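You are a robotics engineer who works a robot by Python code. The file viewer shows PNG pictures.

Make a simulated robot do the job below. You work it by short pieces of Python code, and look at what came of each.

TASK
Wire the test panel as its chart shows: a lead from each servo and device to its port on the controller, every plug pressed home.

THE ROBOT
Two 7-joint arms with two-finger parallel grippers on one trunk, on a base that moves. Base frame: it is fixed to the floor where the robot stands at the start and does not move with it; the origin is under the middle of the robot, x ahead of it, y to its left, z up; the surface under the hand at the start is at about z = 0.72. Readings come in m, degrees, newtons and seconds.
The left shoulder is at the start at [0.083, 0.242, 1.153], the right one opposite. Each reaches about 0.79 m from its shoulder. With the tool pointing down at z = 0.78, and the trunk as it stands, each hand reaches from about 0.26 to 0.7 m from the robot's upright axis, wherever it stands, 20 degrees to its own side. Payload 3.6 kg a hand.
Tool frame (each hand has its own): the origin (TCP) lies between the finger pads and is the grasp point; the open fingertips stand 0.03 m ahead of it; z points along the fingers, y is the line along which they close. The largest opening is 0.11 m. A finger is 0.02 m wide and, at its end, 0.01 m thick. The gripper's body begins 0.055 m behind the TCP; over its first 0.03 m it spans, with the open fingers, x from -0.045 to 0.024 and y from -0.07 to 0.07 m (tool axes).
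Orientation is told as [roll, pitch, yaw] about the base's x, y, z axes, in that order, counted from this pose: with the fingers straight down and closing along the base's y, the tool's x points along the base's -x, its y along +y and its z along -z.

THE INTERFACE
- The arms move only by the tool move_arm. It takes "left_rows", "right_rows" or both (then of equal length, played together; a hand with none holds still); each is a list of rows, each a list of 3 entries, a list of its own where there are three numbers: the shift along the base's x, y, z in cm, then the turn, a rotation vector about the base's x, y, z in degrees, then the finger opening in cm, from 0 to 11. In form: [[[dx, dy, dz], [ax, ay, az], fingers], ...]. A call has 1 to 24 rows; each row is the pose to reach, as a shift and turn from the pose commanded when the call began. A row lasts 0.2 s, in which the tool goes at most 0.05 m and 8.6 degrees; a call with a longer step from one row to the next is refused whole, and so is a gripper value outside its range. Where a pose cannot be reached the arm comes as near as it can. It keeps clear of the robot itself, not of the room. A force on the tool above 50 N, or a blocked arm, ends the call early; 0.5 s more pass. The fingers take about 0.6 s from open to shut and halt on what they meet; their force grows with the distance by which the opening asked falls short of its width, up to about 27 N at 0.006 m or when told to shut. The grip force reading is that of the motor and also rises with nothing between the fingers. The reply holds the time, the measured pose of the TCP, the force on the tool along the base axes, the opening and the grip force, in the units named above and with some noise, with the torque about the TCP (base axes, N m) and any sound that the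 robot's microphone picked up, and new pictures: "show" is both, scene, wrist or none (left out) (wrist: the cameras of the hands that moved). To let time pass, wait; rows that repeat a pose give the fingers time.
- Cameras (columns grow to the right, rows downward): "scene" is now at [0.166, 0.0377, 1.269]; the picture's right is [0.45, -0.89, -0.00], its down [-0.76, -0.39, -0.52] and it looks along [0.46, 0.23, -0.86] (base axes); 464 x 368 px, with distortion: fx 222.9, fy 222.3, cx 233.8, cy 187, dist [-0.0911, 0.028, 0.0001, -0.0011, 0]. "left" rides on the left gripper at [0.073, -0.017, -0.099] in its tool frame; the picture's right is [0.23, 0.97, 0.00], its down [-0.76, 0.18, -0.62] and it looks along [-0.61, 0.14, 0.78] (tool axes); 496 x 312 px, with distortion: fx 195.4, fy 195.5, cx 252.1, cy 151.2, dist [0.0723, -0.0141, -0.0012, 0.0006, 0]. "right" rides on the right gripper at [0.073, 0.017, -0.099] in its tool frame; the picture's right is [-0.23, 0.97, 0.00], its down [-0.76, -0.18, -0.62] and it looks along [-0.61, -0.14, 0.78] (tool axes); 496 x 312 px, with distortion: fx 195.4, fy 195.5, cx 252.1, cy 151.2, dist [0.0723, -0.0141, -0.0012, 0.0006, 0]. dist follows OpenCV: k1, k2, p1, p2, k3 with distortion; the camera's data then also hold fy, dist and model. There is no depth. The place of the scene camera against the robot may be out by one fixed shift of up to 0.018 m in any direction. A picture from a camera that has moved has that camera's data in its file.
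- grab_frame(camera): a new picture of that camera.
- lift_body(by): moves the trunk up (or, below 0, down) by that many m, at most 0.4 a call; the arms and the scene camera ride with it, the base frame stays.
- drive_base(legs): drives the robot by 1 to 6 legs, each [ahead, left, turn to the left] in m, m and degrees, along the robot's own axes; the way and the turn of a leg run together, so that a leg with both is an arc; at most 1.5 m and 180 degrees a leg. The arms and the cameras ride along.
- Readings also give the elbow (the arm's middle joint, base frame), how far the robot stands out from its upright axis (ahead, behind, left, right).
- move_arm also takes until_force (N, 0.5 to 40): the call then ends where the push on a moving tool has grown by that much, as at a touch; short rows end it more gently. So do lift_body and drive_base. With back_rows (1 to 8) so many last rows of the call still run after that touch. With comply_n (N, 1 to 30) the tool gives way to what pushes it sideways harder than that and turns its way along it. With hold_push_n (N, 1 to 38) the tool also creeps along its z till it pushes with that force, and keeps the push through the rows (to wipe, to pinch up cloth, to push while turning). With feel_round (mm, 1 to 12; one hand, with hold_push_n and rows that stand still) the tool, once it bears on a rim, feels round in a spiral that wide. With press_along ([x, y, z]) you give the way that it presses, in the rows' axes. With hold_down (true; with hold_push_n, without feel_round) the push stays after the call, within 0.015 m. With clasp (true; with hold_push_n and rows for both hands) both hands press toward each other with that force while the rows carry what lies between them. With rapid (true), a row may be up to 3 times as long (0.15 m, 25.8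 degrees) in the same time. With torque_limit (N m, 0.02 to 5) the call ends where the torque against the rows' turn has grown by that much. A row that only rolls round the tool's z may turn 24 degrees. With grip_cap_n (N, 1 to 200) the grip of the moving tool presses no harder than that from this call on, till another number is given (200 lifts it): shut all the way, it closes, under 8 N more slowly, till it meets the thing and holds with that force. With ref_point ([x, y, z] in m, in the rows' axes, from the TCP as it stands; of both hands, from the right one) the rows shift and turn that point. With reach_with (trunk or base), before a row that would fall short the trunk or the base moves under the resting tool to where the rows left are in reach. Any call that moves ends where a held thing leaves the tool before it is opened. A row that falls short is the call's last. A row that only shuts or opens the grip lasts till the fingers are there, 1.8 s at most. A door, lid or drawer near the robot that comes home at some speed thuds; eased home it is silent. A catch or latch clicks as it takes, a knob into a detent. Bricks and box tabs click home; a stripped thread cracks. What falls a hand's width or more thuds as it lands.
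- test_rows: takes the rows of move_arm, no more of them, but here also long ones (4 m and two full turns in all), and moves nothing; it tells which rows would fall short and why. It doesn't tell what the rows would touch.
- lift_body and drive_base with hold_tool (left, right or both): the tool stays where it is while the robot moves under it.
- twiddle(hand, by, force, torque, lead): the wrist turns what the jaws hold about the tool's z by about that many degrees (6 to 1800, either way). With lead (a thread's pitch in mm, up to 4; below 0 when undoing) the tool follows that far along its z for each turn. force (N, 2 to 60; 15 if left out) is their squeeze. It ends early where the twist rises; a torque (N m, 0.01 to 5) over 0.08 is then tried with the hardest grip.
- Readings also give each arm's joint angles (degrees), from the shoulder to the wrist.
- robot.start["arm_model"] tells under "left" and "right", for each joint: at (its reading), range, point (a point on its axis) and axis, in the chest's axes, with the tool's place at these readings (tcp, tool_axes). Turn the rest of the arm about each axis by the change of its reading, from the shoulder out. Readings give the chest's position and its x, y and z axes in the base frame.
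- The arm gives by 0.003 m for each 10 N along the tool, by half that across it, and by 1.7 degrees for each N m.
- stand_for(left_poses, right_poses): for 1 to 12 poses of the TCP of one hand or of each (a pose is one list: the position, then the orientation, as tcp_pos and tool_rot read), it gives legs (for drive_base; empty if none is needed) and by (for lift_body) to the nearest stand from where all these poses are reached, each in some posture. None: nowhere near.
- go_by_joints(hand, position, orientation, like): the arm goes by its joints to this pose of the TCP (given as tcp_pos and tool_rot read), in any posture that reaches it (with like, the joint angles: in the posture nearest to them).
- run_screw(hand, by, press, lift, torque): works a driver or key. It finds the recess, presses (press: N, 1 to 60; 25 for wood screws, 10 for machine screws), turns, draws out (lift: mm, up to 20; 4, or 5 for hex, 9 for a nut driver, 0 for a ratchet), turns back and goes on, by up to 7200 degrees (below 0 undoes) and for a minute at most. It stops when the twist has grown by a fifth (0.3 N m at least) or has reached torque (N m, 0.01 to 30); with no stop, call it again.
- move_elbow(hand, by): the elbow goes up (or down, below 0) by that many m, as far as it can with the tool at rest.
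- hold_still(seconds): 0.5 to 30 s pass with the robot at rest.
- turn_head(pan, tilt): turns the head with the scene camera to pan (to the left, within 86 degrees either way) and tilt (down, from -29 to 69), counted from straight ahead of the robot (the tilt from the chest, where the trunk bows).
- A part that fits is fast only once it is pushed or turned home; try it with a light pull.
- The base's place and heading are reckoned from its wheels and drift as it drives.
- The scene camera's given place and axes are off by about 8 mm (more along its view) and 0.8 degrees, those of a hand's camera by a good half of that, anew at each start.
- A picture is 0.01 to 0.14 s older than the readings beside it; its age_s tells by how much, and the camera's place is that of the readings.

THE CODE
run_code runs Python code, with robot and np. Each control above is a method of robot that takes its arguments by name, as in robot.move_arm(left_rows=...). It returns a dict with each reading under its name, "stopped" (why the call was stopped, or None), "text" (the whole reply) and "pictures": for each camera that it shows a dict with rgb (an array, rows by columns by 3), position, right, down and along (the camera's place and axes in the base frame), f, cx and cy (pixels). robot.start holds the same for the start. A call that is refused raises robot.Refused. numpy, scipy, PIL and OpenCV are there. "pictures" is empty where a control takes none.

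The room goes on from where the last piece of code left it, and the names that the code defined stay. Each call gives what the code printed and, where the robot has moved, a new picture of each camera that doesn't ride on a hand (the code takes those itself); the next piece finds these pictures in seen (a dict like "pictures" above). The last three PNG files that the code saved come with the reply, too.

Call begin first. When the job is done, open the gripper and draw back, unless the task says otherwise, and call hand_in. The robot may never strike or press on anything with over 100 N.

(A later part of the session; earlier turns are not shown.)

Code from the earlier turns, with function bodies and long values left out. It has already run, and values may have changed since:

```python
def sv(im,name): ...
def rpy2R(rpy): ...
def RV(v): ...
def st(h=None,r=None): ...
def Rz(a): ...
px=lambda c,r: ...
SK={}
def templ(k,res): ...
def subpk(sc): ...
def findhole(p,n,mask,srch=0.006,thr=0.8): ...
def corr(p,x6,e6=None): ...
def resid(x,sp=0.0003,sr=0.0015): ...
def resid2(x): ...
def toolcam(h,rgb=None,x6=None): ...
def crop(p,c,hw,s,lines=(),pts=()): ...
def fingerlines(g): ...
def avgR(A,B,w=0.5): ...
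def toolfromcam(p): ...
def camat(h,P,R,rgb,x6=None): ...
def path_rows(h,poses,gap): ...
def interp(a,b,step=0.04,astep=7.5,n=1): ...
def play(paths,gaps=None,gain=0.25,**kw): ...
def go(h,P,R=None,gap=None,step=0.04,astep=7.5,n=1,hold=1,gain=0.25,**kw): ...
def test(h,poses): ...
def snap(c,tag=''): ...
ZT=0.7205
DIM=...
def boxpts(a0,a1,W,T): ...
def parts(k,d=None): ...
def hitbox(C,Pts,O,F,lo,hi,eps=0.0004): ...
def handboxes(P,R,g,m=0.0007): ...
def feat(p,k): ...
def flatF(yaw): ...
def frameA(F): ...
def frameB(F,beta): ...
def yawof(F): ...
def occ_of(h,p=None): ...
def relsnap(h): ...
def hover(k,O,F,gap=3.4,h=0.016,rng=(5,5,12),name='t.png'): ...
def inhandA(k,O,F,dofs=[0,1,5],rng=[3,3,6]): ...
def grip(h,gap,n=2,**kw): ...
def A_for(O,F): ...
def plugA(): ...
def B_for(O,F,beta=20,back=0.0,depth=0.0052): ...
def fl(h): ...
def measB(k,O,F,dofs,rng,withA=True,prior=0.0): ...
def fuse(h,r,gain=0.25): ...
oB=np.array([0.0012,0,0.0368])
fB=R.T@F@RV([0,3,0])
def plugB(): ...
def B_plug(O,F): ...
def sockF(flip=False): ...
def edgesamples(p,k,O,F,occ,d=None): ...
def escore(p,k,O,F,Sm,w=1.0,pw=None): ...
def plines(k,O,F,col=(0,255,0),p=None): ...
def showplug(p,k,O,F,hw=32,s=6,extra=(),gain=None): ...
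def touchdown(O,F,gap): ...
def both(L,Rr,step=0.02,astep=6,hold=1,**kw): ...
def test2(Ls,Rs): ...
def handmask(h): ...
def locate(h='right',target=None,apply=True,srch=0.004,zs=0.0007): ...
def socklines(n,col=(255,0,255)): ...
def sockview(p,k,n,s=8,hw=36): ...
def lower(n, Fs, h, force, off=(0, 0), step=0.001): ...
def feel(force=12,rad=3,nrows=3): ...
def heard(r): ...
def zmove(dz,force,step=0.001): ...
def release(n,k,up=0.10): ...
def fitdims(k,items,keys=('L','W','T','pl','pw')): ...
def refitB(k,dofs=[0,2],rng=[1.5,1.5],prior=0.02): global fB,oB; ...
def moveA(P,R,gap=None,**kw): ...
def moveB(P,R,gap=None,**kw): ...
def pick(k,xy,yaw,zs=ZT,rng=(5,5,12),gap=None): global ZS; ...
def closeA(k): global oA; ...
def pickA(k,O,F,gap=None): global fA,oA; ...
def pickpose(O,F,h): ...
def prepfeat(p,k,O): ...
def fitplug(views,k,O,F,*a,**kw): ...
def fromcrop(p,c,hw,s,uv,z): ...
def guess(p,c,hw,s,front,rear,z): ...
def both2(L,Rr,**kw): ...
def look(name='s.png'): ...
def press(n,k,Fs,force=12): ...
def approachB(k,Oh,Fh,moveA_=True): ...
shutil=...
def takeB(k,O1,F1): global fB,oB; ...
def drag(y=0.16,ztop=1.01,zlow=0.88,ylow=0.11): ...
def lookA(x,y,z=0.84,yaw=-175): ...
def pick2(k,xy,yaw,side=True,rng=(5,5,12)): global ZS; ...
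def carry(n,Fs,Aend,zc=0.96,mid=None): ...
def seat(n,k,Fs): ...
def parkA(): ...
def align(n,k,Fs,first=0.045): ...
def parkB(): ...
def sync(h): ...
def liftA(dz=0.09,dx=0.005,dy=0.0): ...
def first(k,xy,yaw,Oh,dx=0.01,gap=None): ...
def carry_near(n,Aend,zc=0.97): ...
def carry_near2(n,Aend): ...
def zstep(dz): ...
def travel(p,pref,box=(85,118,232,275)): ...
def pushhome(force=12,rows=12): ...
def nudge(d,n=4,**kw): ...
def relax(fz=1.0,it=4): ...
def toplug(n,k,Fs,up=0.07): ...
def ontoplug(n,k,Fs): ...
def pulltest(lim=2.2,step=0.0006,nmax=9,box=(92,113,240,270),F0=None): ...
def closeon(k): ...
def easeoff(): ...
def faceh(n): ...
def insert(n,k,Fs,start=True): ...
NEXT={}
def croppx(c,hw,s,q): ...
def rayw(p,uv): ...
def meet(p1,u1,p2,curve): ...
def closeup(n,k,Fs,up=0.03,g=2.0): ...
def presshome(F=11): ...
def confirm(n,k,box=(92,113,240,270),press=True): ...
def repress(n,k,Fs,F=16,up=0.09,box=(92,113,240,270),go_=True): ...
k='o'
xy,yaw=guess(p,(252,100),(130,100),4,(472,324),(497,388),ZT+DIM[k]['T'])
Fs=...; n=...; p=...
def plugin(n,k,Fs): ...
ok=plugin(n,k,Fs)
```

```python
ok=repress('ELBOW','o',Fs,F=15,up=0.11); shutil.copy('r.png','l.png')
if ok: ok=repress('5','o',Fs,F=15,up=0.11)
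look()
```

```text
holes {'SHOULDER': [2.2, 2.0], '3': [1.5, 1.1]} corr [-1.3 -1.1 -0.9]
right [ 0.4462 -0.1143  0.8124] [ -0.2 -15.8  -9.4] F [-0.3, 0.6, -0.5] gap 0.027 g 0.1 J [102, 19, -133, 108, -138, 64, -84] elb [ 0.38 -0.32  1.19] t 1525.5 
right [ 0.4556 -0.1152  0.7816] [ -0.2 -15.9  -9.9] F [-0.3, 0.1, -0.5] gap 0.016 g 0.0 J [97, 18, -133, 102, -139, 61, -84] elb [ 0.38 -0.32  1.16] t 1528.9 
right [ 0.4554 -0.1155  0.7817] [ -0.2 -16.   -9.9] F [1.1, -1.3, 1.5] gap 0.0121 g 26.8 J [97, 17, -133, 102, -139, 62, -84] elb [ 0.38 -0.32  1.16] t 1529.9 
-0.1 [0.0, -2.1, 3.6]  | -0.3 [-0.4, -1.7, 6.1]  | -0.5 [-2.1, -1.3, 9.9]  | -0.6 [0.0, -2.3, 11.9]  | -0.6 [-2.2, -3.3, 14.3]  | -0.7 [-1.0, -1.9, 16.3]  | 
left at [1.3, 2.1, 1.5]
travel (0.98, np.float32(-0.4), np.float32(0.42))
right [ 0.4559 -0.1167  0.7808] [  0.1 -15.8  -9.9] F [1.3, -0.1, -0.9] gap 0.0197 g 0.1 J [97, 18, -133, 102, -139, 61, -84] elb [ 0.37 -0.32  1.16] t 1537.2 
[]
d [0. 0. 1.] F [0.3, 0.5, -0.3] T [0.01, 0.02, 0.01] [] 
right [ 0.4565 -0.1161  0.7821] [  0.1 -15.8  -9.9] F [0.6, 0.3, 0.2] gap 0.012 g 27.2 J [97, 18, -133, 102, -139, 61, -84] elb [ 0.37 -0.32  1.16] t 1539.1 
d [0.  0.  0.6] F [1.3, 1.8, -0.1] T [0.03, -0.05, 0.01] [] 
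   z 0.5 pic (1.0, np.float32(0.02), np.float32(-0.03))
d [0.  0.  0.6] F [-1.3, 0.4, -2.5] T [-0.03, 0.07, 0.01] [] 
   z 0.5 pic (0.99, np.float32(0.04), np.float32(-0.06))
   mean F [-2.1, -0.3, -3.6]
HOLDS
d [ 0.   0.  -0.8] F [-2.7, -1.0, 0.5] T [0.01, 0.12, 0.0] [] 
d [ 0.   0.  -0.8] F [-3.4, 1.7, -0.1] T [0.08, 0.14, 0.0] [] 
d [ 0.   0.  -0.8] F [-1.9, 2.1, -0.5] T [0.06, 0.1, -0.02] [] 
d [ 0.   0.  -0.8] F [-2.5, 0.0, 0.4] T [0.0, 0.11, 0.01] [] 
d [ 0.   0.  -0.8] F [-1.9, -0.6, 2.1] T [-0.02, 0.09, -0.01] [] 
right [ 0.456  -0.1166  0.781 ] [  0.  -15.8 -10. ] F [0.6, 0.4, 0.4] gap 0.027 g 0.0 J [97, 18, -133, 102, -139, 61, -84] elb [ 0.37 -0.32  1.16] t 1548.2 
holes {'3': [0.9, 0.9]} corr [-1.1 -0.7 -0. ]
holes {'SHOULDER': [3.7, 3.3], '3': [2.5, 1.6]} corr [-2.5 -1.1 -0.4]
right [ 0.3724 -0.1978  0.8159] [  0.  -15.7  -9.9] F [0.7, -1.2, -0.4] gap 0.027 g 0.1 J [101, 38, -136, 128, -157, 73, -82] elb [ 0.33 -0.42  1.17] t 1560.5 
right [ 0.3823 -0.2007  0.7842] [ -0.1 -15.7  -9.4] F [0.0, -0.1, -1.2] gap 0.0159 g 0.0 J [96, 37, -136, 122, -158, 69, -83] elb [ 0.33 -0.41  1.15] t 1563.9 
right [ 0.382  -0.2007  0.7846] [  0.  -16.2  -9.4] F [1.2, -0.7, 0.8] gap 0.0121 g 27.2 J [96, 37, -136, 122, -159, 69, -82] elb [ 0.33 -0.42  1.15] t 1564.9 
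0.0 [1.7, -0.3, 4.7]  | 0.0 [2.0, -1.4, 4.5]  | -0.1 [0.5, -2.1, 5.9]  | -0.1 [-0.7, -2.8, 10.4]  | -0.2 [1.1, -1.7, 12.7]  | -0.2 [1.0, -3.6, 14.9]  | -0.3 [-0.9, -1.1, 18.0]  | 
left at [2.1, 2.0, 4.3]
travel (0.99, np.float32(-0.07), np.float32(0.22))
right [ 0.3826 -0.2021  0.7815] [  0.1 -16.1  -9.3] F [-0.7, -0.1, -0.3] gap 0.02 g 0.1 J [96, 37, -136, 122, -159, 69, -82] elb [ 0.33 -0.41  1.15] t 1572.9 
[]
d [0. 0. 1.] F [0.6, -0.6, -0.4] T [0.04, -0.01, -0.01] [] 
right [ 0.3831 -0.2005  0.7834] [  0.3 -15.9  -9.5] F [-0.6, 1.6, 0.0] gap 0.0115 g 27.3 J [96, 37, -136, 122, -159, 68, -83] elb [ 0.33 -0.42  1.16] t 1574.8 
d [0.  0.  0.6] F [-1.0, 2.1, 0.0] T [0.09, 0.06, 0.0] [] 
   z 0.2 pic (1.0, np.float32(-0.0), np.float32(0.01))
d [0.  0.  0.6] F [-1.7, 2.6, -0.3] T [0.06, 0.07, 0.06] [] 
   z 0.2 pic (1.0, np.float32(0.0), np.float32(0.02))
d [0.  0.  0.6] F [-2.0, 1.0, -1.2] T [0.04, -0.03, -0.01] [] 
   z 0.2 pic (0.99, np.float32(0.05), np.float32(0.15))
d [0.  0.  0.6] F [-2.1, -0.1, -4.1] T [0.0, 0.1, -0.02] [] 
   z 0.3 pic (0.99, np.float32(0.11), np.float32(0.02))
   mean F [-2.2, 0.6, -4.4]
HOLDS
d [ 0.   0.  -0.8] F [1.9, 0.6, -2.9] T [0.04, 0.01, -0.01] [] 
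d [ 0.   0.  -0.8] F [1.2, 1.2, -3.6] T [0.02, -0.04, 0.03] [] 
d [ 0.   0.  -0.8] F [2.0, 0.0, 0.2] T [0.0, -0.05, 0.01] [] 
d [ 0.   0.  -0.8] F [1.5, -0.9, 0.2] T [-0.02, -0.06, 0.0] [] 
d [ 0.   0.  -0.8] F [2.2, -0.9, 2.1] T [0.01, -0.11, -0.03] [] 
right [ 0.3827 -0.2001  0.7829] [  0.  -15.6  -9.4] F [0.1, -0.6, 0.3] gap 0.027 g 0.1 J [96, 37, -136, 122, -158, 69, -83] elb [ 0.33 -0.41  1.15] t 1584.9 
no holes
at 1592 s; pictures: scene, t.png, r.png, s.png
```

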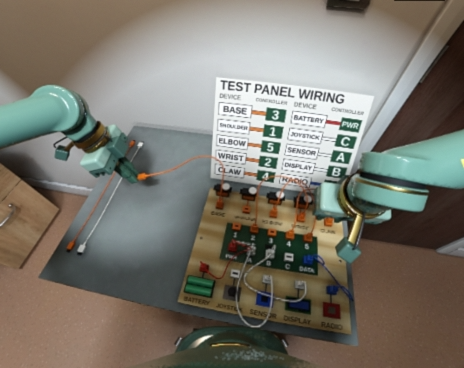

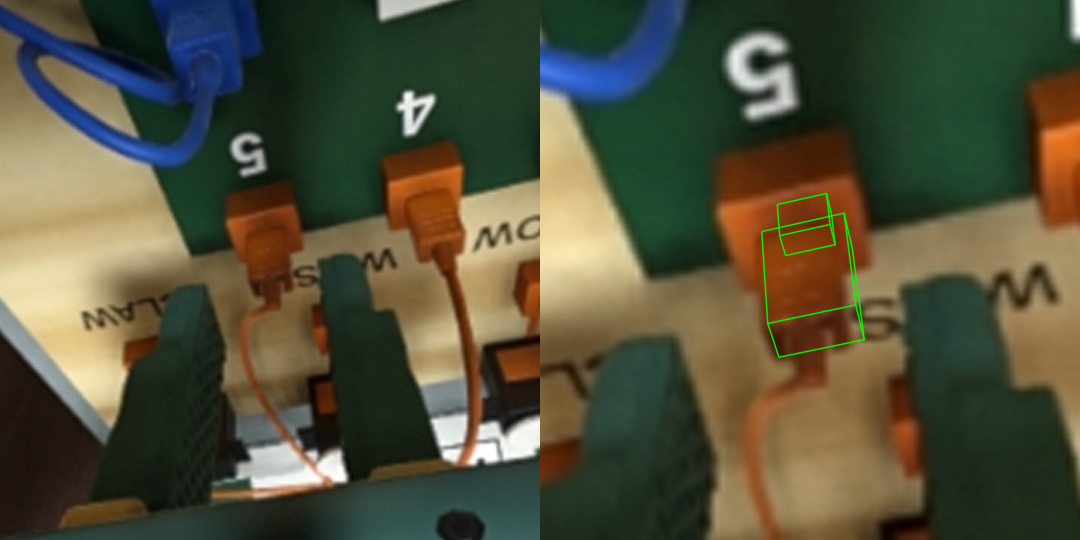

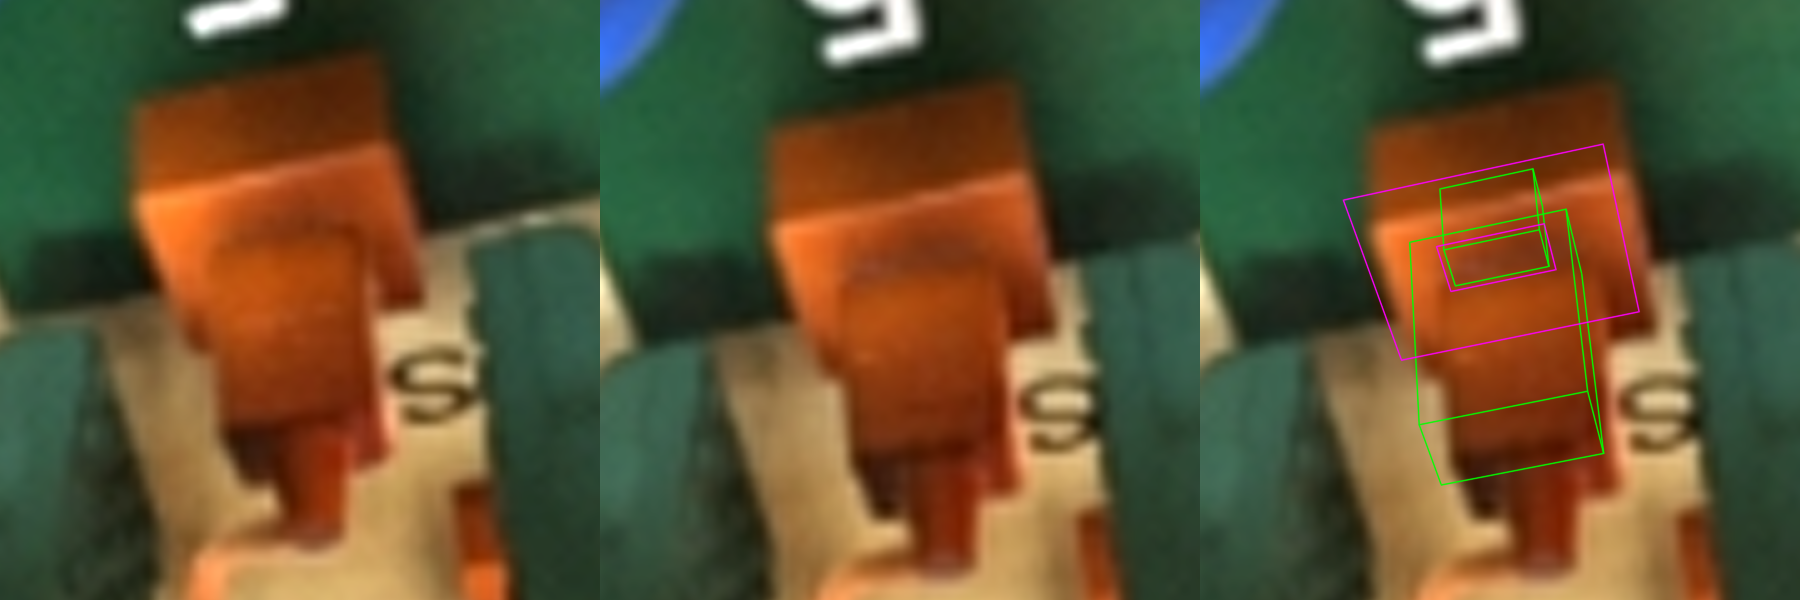

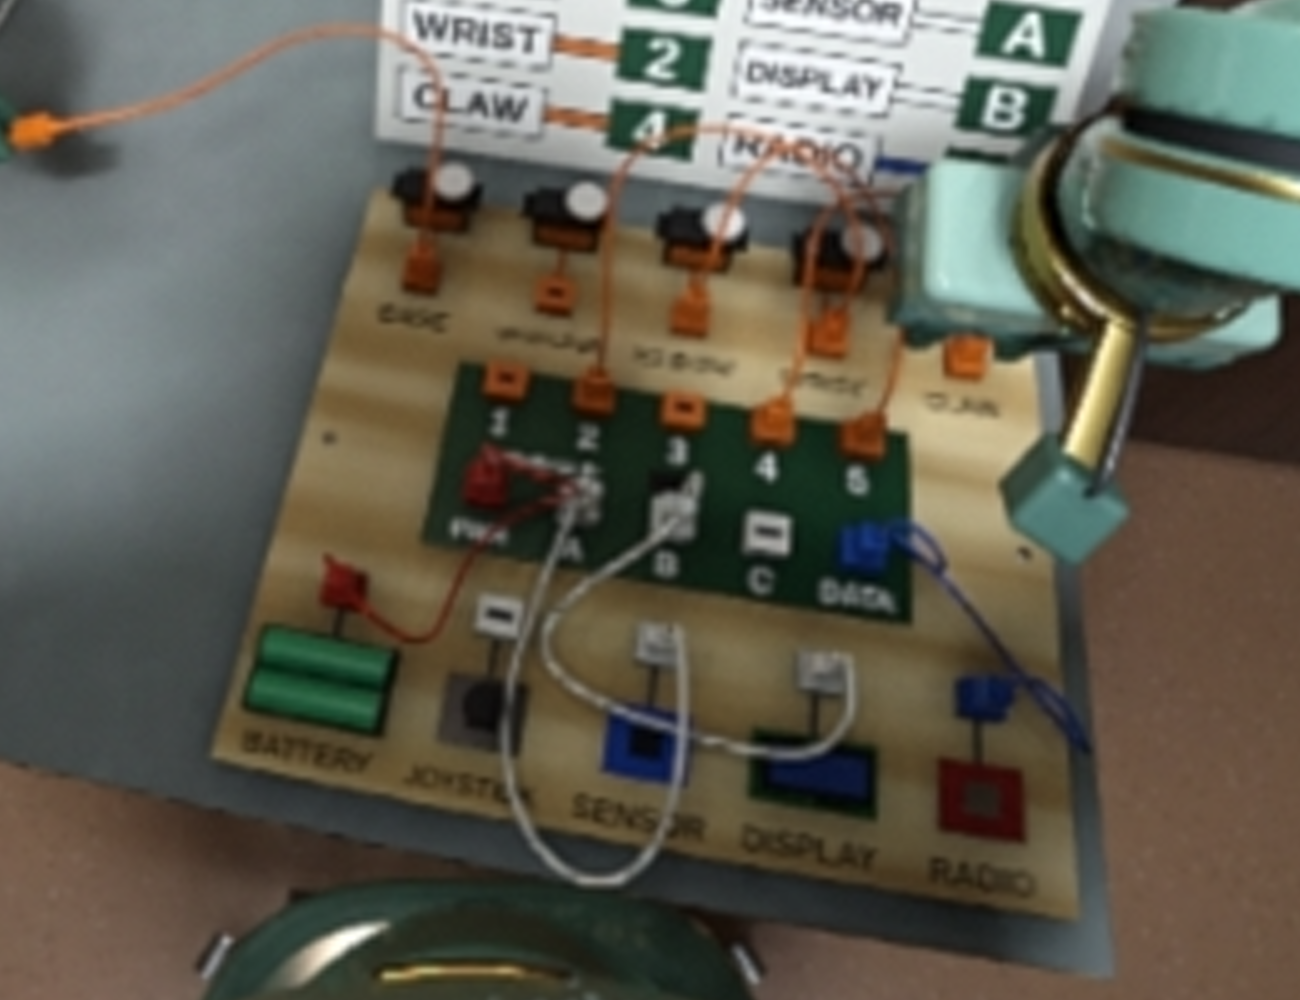

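```python
moveB([0.42,-0.14,0.98],rpy2R([0,30,-70]),gap=3.2,hold=0)
res=approachB(k,np.array([0.43,0.16,0.92]),Rz(100)@RV([0,20,0])); st(); look()
```

```text
score 0.55 shift [ 0.3 -1.1 -0.1  3.7] in tool [ 1.6  1.1 50. ] [0.  3.7 0.1]
left [0.4249 0.179  0.941 ] [  0.2 -20.2 -80. ] F [-0.2, -0.6, -0.2] gap 0.0068 g 27.1 J [85, 57, -87, 120, 108, -79, 4] elb [0.26 0.49 1.15] t 1600.8 
right [0.4366 0.1218 0.9501] [ -0.4  50.2 -80.4] F [-0.4, 0.3, -0.6] gap 0.0317 g 0.1 J [86, 15, -95, 91, -85, 44, -49] elb [ 0.37 -0.29  1.12] t 1600.8
at 1601 s; pictures: scene, t.png, s.png
```

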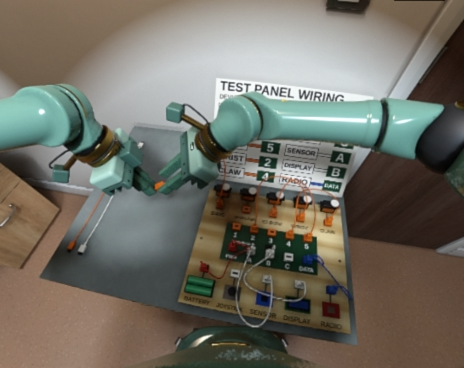

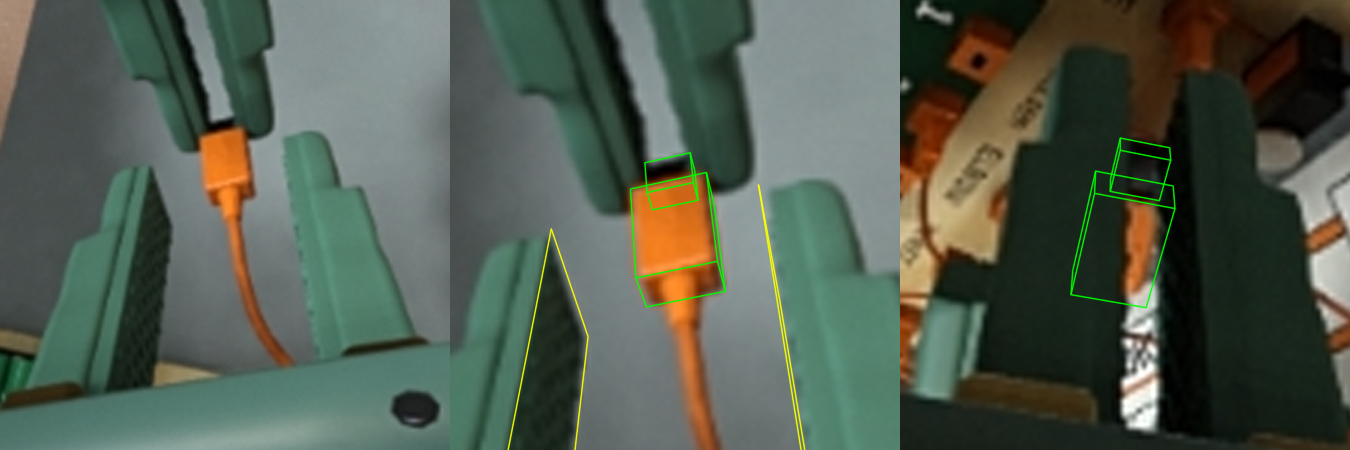

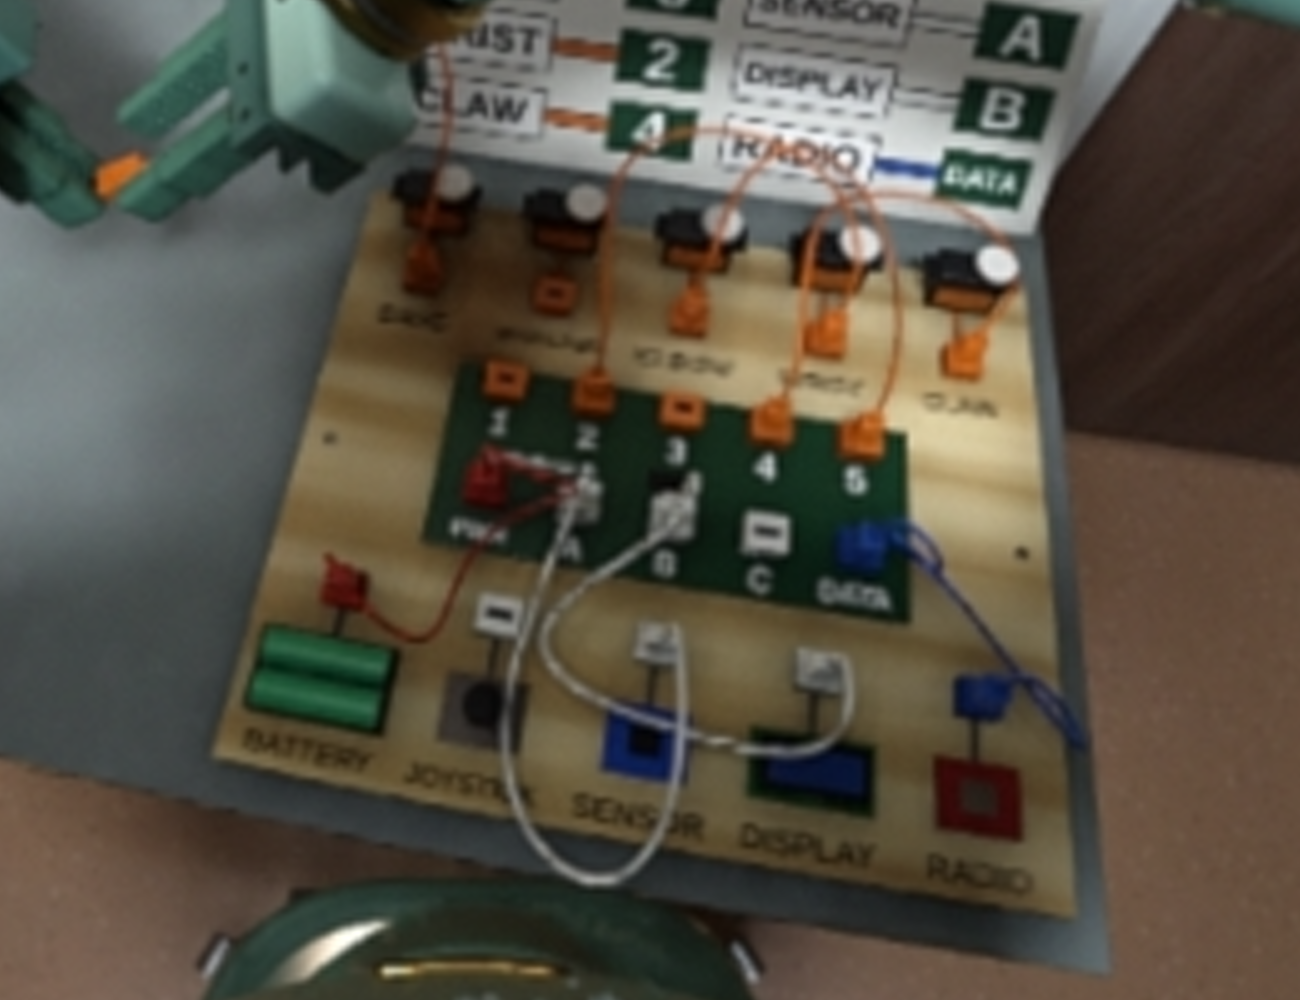

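```python
n='3'
if takeB(k,*res):
    moveA([0.44,0.33,0.95],rpy2R([0,-5,-80]),gap=5,hold=0)
    moveB(*B_plug(np.array([0.455,0.06,0.93]),Rz(140)@RV([0,55,0])),step=0.02,astep=6,hold=0)
    moveB(*B_plug(np.array([0.465,-0.10,0.89]),Fs),step=0.02,astep=6,hold=0); look('l.png')
    moveB(*B_plug(SK[n]+[0.0,-0.005,0.09],Fs),step=0.02,astep=6); st('right'); p=snap('right'); sv(crop(p,(252,100),(200,100),3.5),'r.png'); look()
```

```text
score 0.55 shift [-0.1 -0.3 -0.5] in tool [ 1.6  0.3 39.7] [-0.   3.7  0. ]
right [0.4353 0.1317 0.9398] [  0.2  49.9 -79.7] F [-1.0, -0.3, -0.6] gap 0.0118 g 26.8 J [85, 13, -96, 89, -86, 43, -49] elb [ 0.37 -0.28  1.11] t 1603.3 
left [0.425  0.1792 0.941 ] [  0.1 -20.2 -80. ] F [-0.2, 0.5, 0.4] gap 0.0497 g 0.2 J [85, 57, -87, 120, 108, -79, 4] elb [0.26 0.49 1.14] t 1604.3 
in B [ 1.9  0.  36.4] beta 15.5 score 0.63
right [ 0.3971 -0.112   0.8755] [ -0.3 -15.5  -9.6] F [-0.4, -0.1, -0.5] gap 0.0118 g 27.4 J [111, 20, -132, 123, -137, 69, -77] elb [ 0.37 -0.33  1.24] t 1612.7
at 1613 s; pictures: scene, l.png, r.png, s.png
```

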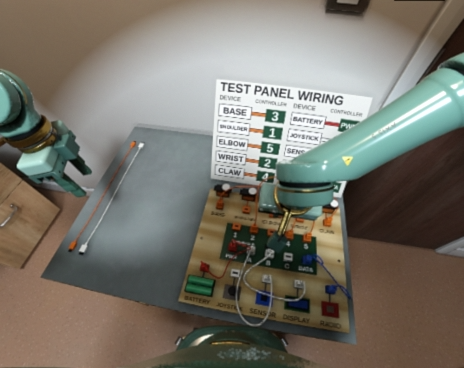

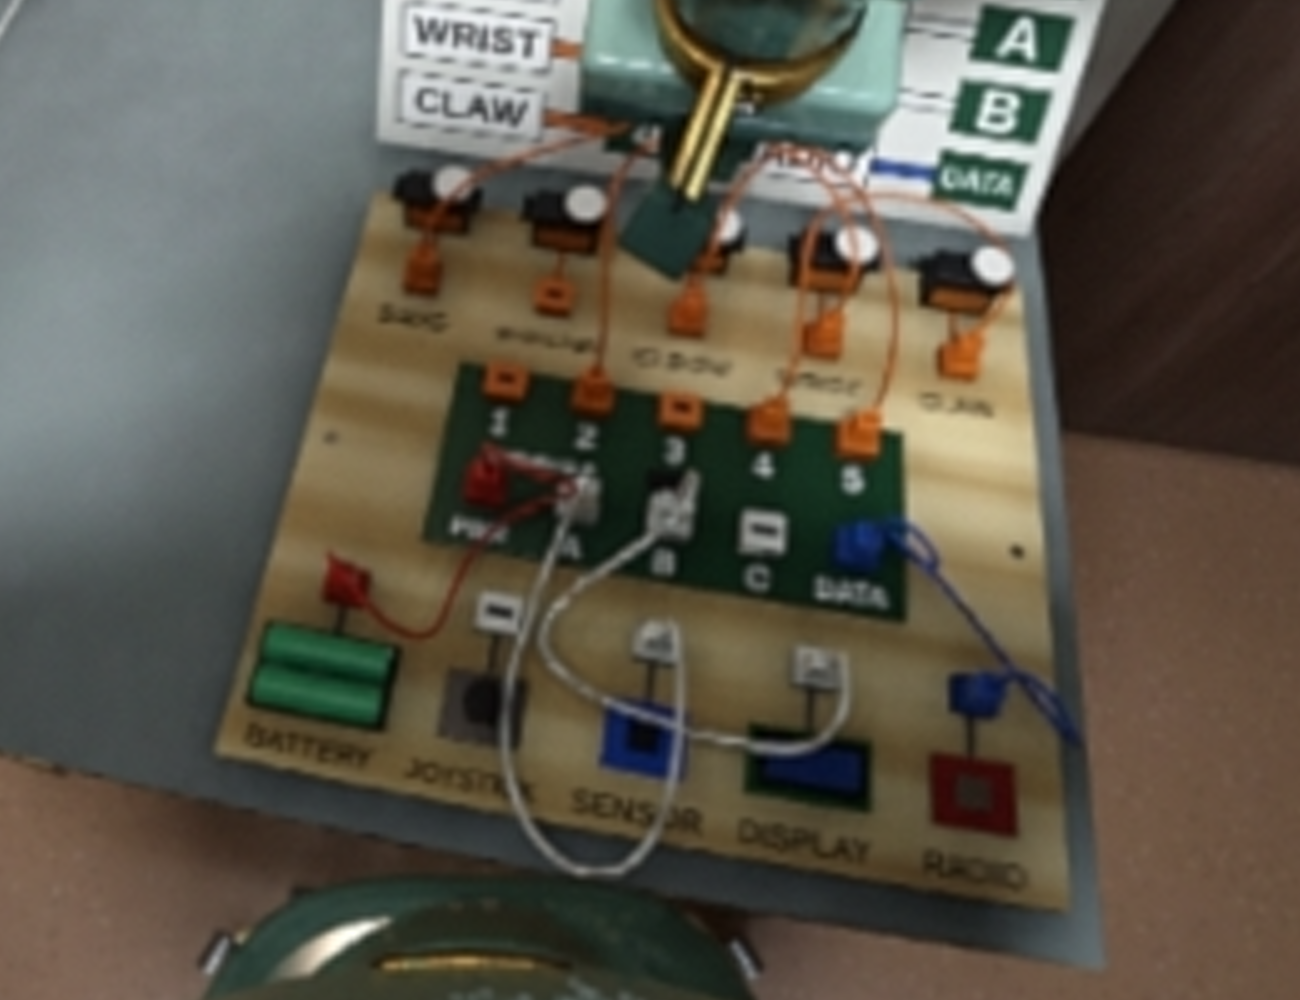

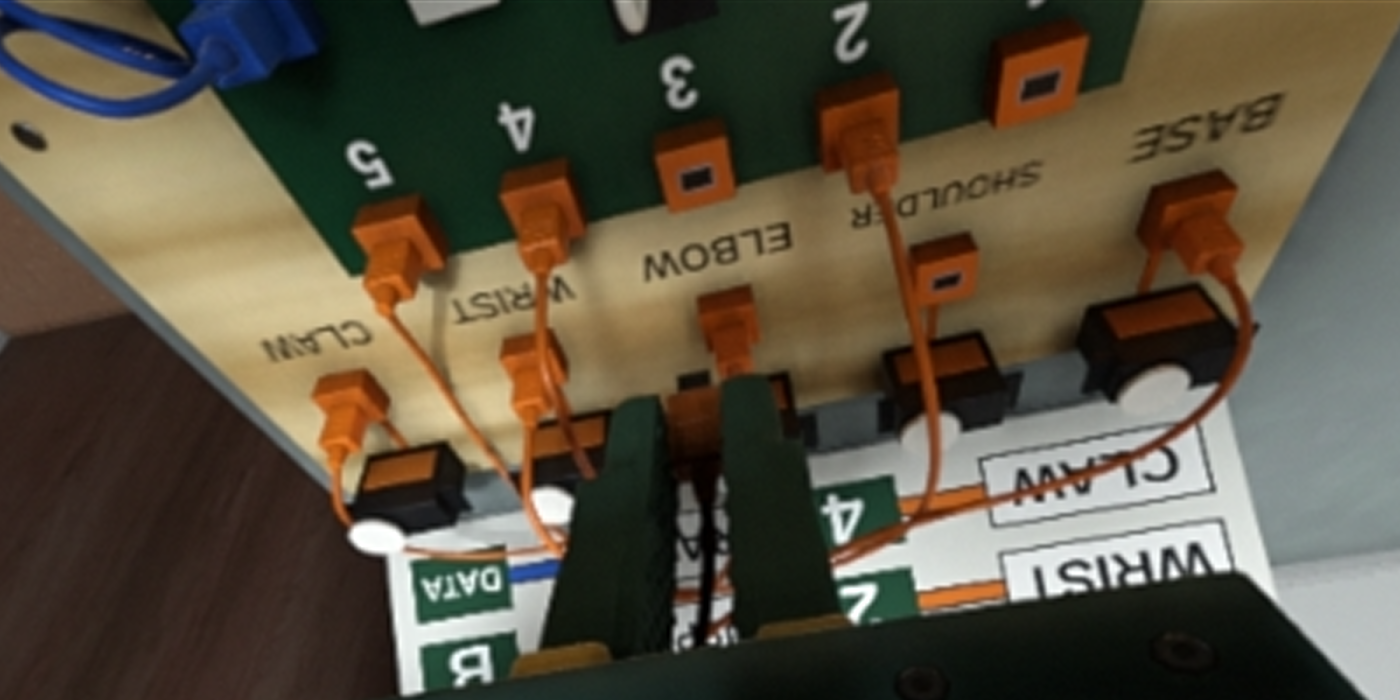

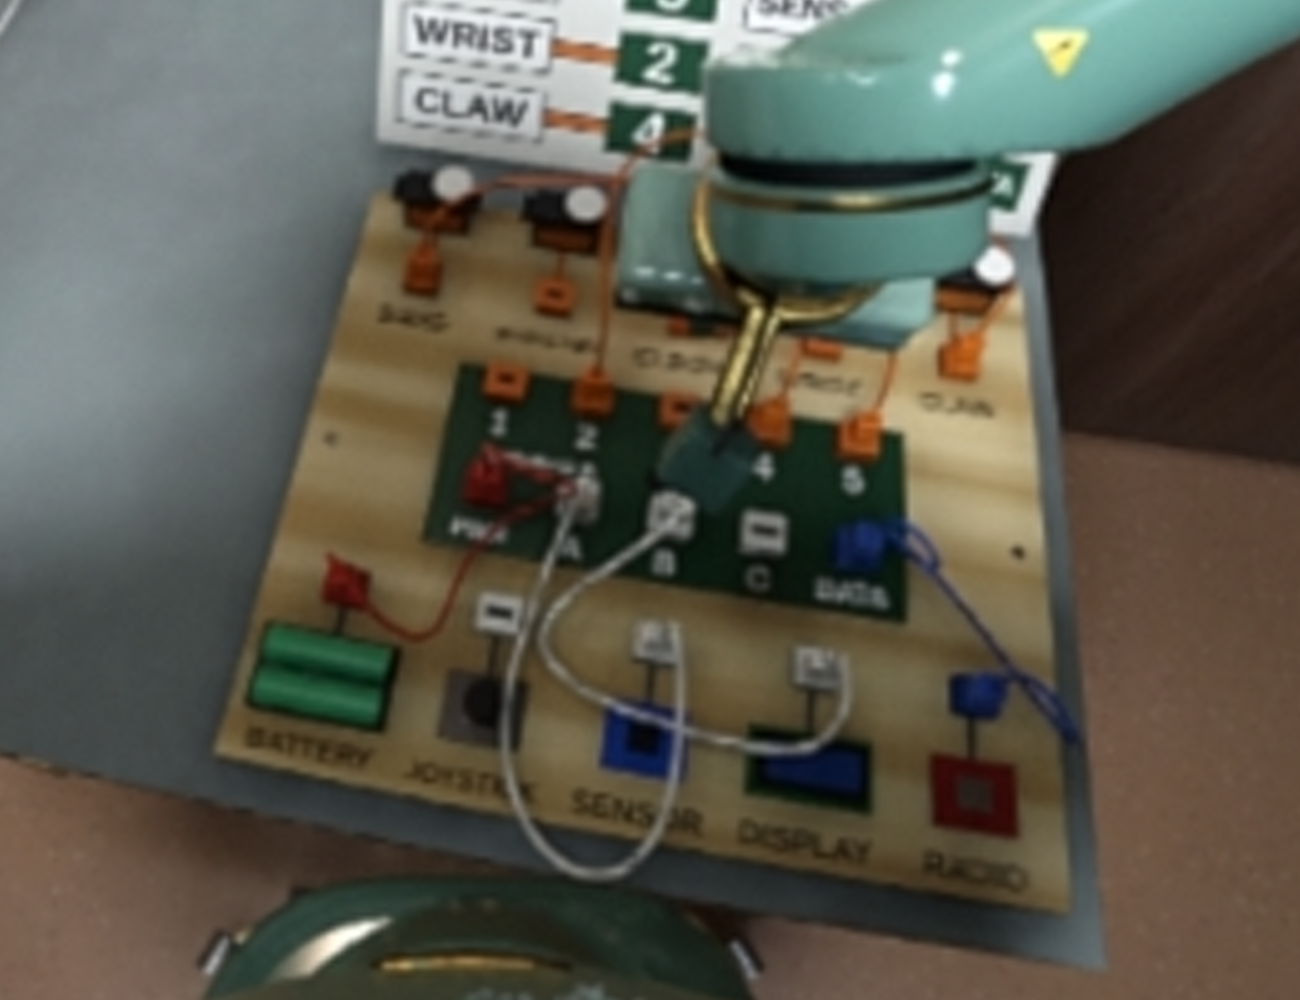

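```python
align(n,k,Fs); print(np.round(oB*1000,1),np.degrees(np.arctan2(fB[0,0],fB[2,0])))
```

```text
refit [ 0.7 -0.3] score 0.51
holes {'1': [3.0, 2.2], 'C': [2.0, -0.1]} corr [-1.4 -0.6 -1.8]
holes {'SHOULDER': [-1.0, -0.5], '1': [-1.2, -0.6], 'C': [-0.6, -0.1]} corr [0.6 0.2 0.4]
right [ 0.3976 -0.1058  0.7995] [  0.3 -15.3  -9.8] F [-0.8, 0.0, 0.7] gap 0.0118 g 26.8 J [100, 16, -136, 114, -145, 66, -73] elb [ 0.38 -0.31  1.18] t 1617.6 
[ 1.8  0.  37.2] 15.489419919818417
at 1618 s; pictures: scene, t.png
```

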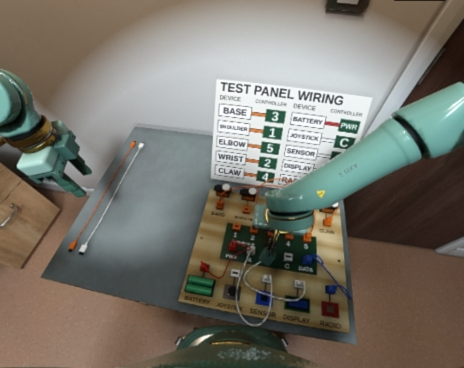

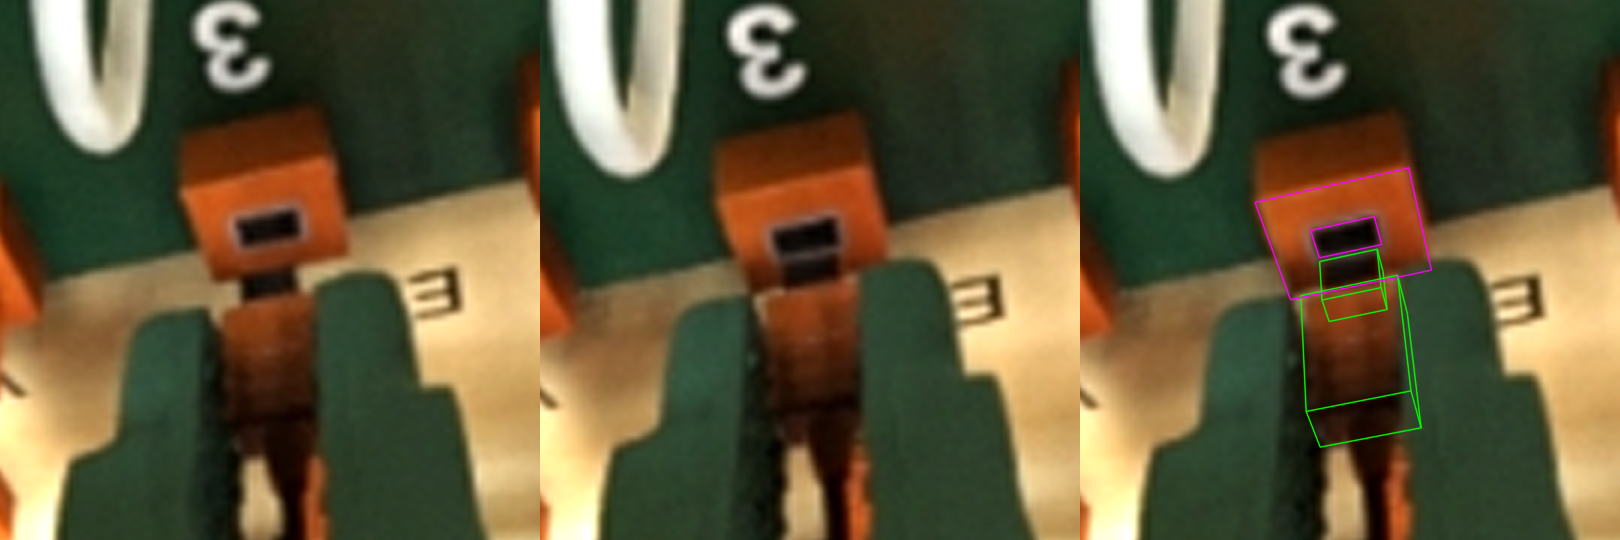

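```python
ok=plugin(n,k,Fs)
if ok: moveB([0.42,-0.22,0.97],rpy2R([0,10,-70]),gap=3.2)
look()
```

```text
8.0 [-0.4, -0.4, 0.1]  | 7.9 [1.7, -0.5, 0.0]  | 7.1 [2.9, -0.7, 1.2]  | 7.0 [2.9, 0.0, 1.4]  | 6.1 [2.8, -1.2, 4.0]  | 5.0 [2.6, -1.1, 4.5]  | 4.2 [3.3, -1.4, 5.5]  | 3.7 [2.1, -3.8, 7.5]  | 4.4 [2.8, -2.9, 7.4]  | 
snap False h 4.4
moved [ 0.9 -0.3 -4.1] turn [ 0.3  0.  -0.1] F [0.1, -0.4, 1.5] t 1627.0
['the right tool went since the first touch: [0.0002, -0.0002, -0.0033]', 'heard: snap', 'stopped in row 3 (right hand): it sank and bears again, or is held from two sides; the commanded pose is now the measured one']
h 0.3
0.0 [-1.3, -0.7, 4.7]  | 0.0 [-1.3, -0.8, 6.0]  | 0.0 [-1.0, -3.1, 10.6]  | -0.1 [-0.5, -1.7, 12.9]  | -0.1 [-0.1, -1.7, 14.1]  | 
left at [1.0, 0.8, 3.4]
h 0.2
right [ 0.3971 -0.1073  0.7848] [  0.5 -15.6 -10. ] F [-0.1, 0.3, 0.1] gap 0.0199 g 0.0 J [98, 16, -136, 112, -148, 66, -72] elb [ 0.37 -0.31  1.17] t 1632.8 
[]
d [0. 0. 1.] F [0.0, 0.8, 0.1] T [0.03, 0.0, 0.01] [] 
right [ 0.3974 -0.1063  0.787 ] [  0.6 -15.5  -9.9] F [-0.5, 0.5, 0.0] gap 0.0117 g 26.4 J [98, 16, -136, 112, -147, 65, -72] elb [ 0.38 -0.31  1.17] t 1634.7 
d [0.  0.  0.6] F [-0.9, 1.2, -0.6] T [0.03, 0.0, 0.02] [] 
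   z 0.7 pic (0.99, np.float32(0.0), np.float32(0.01))
d [0.  0.  0.6] F [-1.2, 0.8, -0.5] T [0.03, 0.03, 0.02] [] 
   z 0.7 pic (0.99, np.float32(0.03), np.float32(0.02))
d [0.  0.  0.6] F [1.7, -0.7, -1.7] T [0.02, -0.04, 0.0] [] 
   z 0.7 pic (0.99, np.float32(-0.01), np.float32(0.01))
d [0.  0.  0.6] F [1.5, 2.0, -4.2] T [0.08, -0.04, 0.05] [] 
   z 0.9 pic (0.99, np.float32(0.19), np.float32(0.1))
   mean F [1.3, 1.9, -4.8]
HOLDS
d [ 0.   0.  -0.8] F [1.0, 1.8, -1.4] T [0.12, -0.07, -0.01] [] 
d [ 0.   0.  -0.8] F [1.8, 2.0, 0.2] T [0.06, -0.04, 0.01] [] 
d [ 0.   0.  -0.8] F [1.5, 2.2, 3.4] T [0.06, -0.07, -0.01] [] 
right [ 0.397  -0.1062  0.7873] [  0.6 -15.7  -9.9] F [-0.1, 0.0, -0.2] gap 0.027 g 0.0 J [98, 16, -136, 113, -148, 66, -72] elb [ 0.38 -0.3   1.17] t 1642.8 
holes {'1': [2.7, 3.1], 'C': [1.3, 0.7]} corr [-0.9 -1.5 -1.8]
at 1652 s; pictures: scene, t.png, r.png, s.png
```

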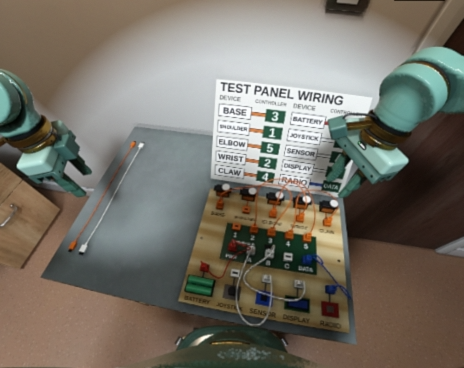

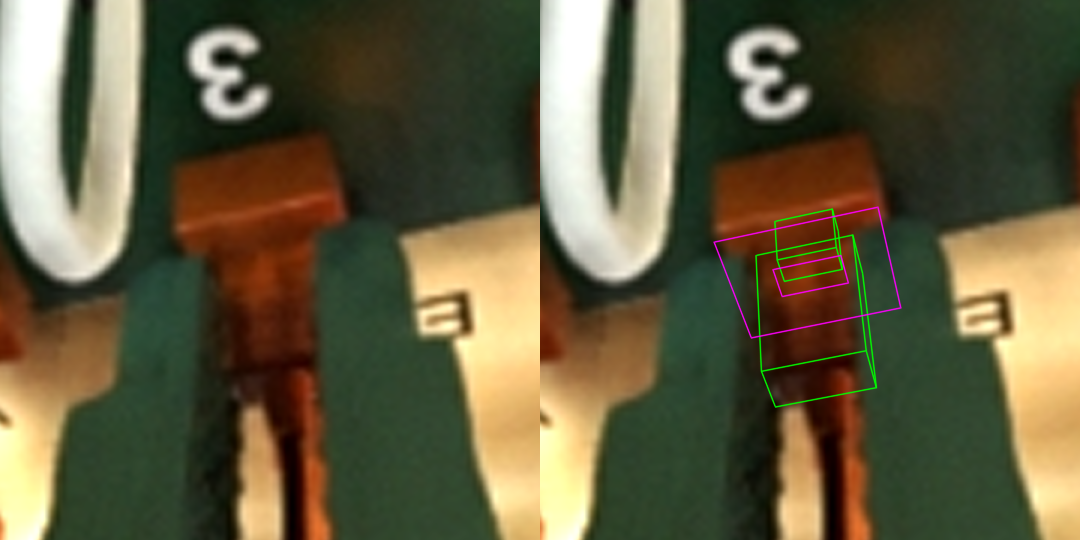

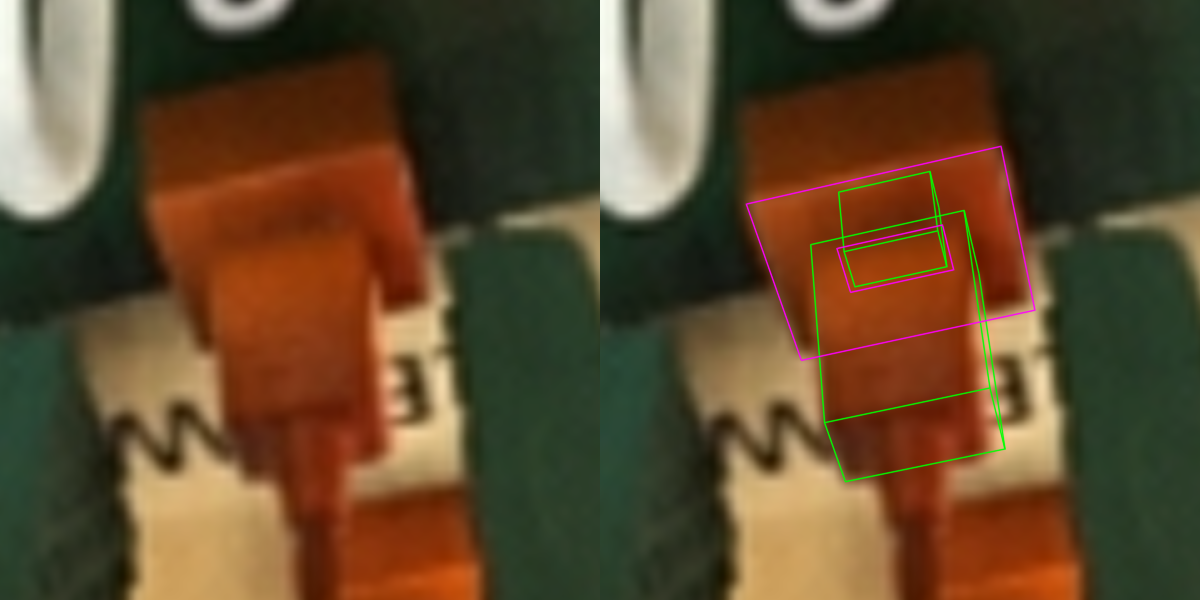

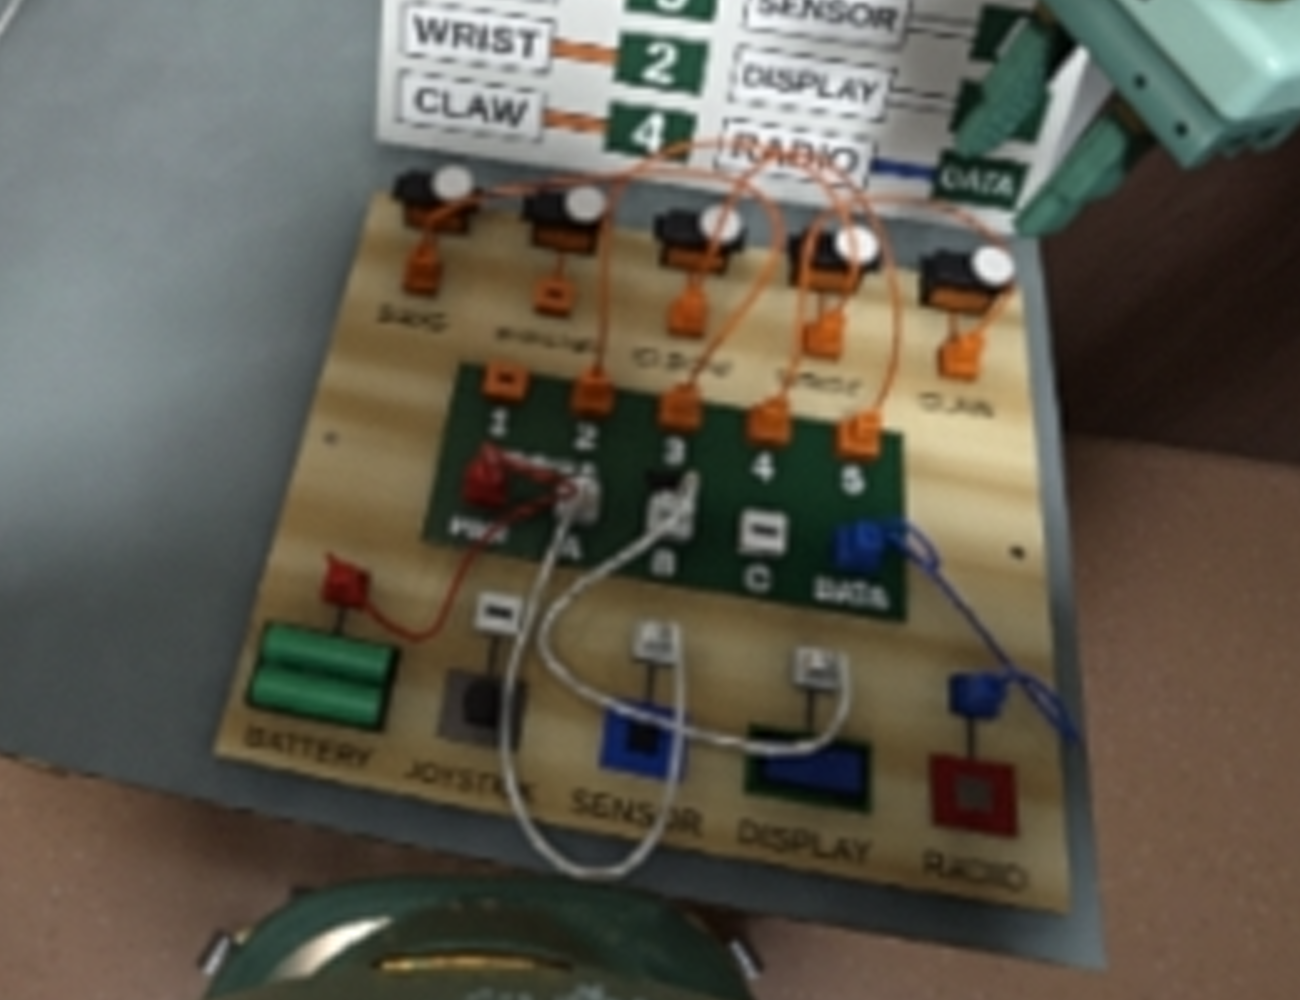

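```python
k='w'; ZS=ZT; O=np.array([*NEXT['w'][0],ZS+DIM[k]['T']/2]); F=flatF(169.3)
moveA(*pickpose(O,F,0.05),gap=6,hold=3); p=snap('left'); sv(crop(p,(252,100),(130,100),4),'l.png'); st('left')
```

```text
left [0.3347 0.412  0.7989] [  0.1   0.  -10.6] F [0.2, 0.0, -0.5] gap 0.0596 g 0.1 J [67, 81, -97, 114, 86, -69, 48] elb [0.14 0.55 1.15] t 1654.4
at 1654 s; pictures: scene, l.png
```

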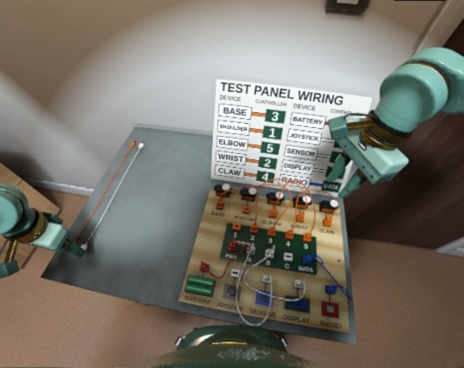

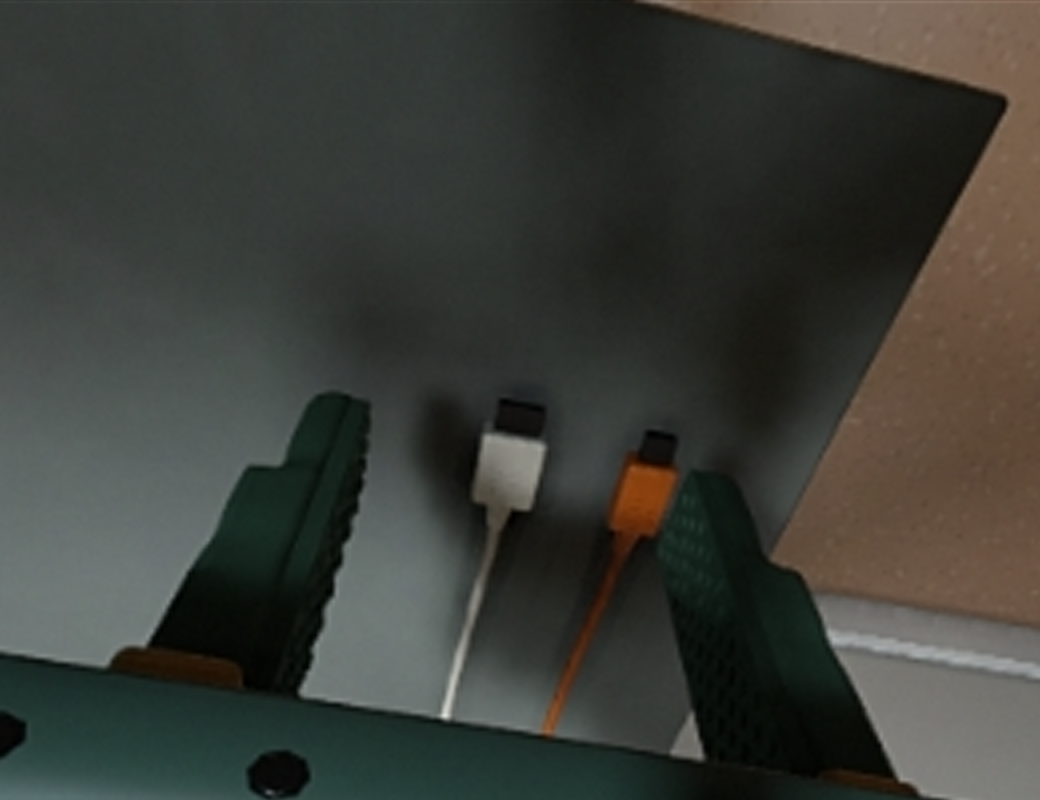

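```python
NEXT['w']=guess(p,(252,100),(130,100),4,(514,438),(502,505),ZT+0.007)
NEXT['o3']=guess(p,(252,100),(130,100),4,(652,468),(633,532),ZT+0.007)
res=first(k,NEXT['w'][0],NEXT['w'][1],[0.36,0.20,0.87],dx=0.02)
```

```text
[0.3481 0.4103 0.7275] 172.6 19.5
[0.3551 0.4454 0.7275] 173.4 19.5
plug [0.3489 0.4101 0.724 ] 170.8 score 0.69 shift [-0.8  0.4 -1.8]
STOPPED stopped in row 7 (left hand): the force on the tool changed by as much as was asked; the commanded pose now lies on the row's line, as far along as the tool got
touch at 0.7199 [-1.3, -0.5, 1.2]
score 0.66 shift [ 0.3 -0.3 -0.8] in tool [-11.5   0.4  27.5] [-0.   0.  -0.8]
left [0.3374 0.4109 0.7524] [ 0.   0.2 -9. ] F [-1.0, -0.2, 0.0] gap 0.0104 g 27.3 J [64, 75, -101, 107, 81, -61, 49] elb [0.16 0.53 1.13] t 1662.0 
True
score 0.61 shift [0.5 0.6 0.  1.7] in tool [ 2.4 -1.2 50.1] [ 0.   1.7 -0. ]
left [0.3547 0.2147 0.8919] [  0.2 -12.  -69.9] F [0.5, 0.4, -0.1] gap 0.0104 g 27.0 J [78, 64, -94, 133, 92, -81, 24] elb [0.22 0.51 1.14] t 1671.0 
right [0.3768 0.1598 0.8932] [  0.4  57.9 -69.5] F [0.8, -0.4, -0.2] gap 0.0322 g 0.0 J [74, 9, -96, 85, -75, 40, -71] elb [ 0.35 -0.26  1.06] t 1671.0
at 1671 s; pictures: scene, r.png, l.png, t.png
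```

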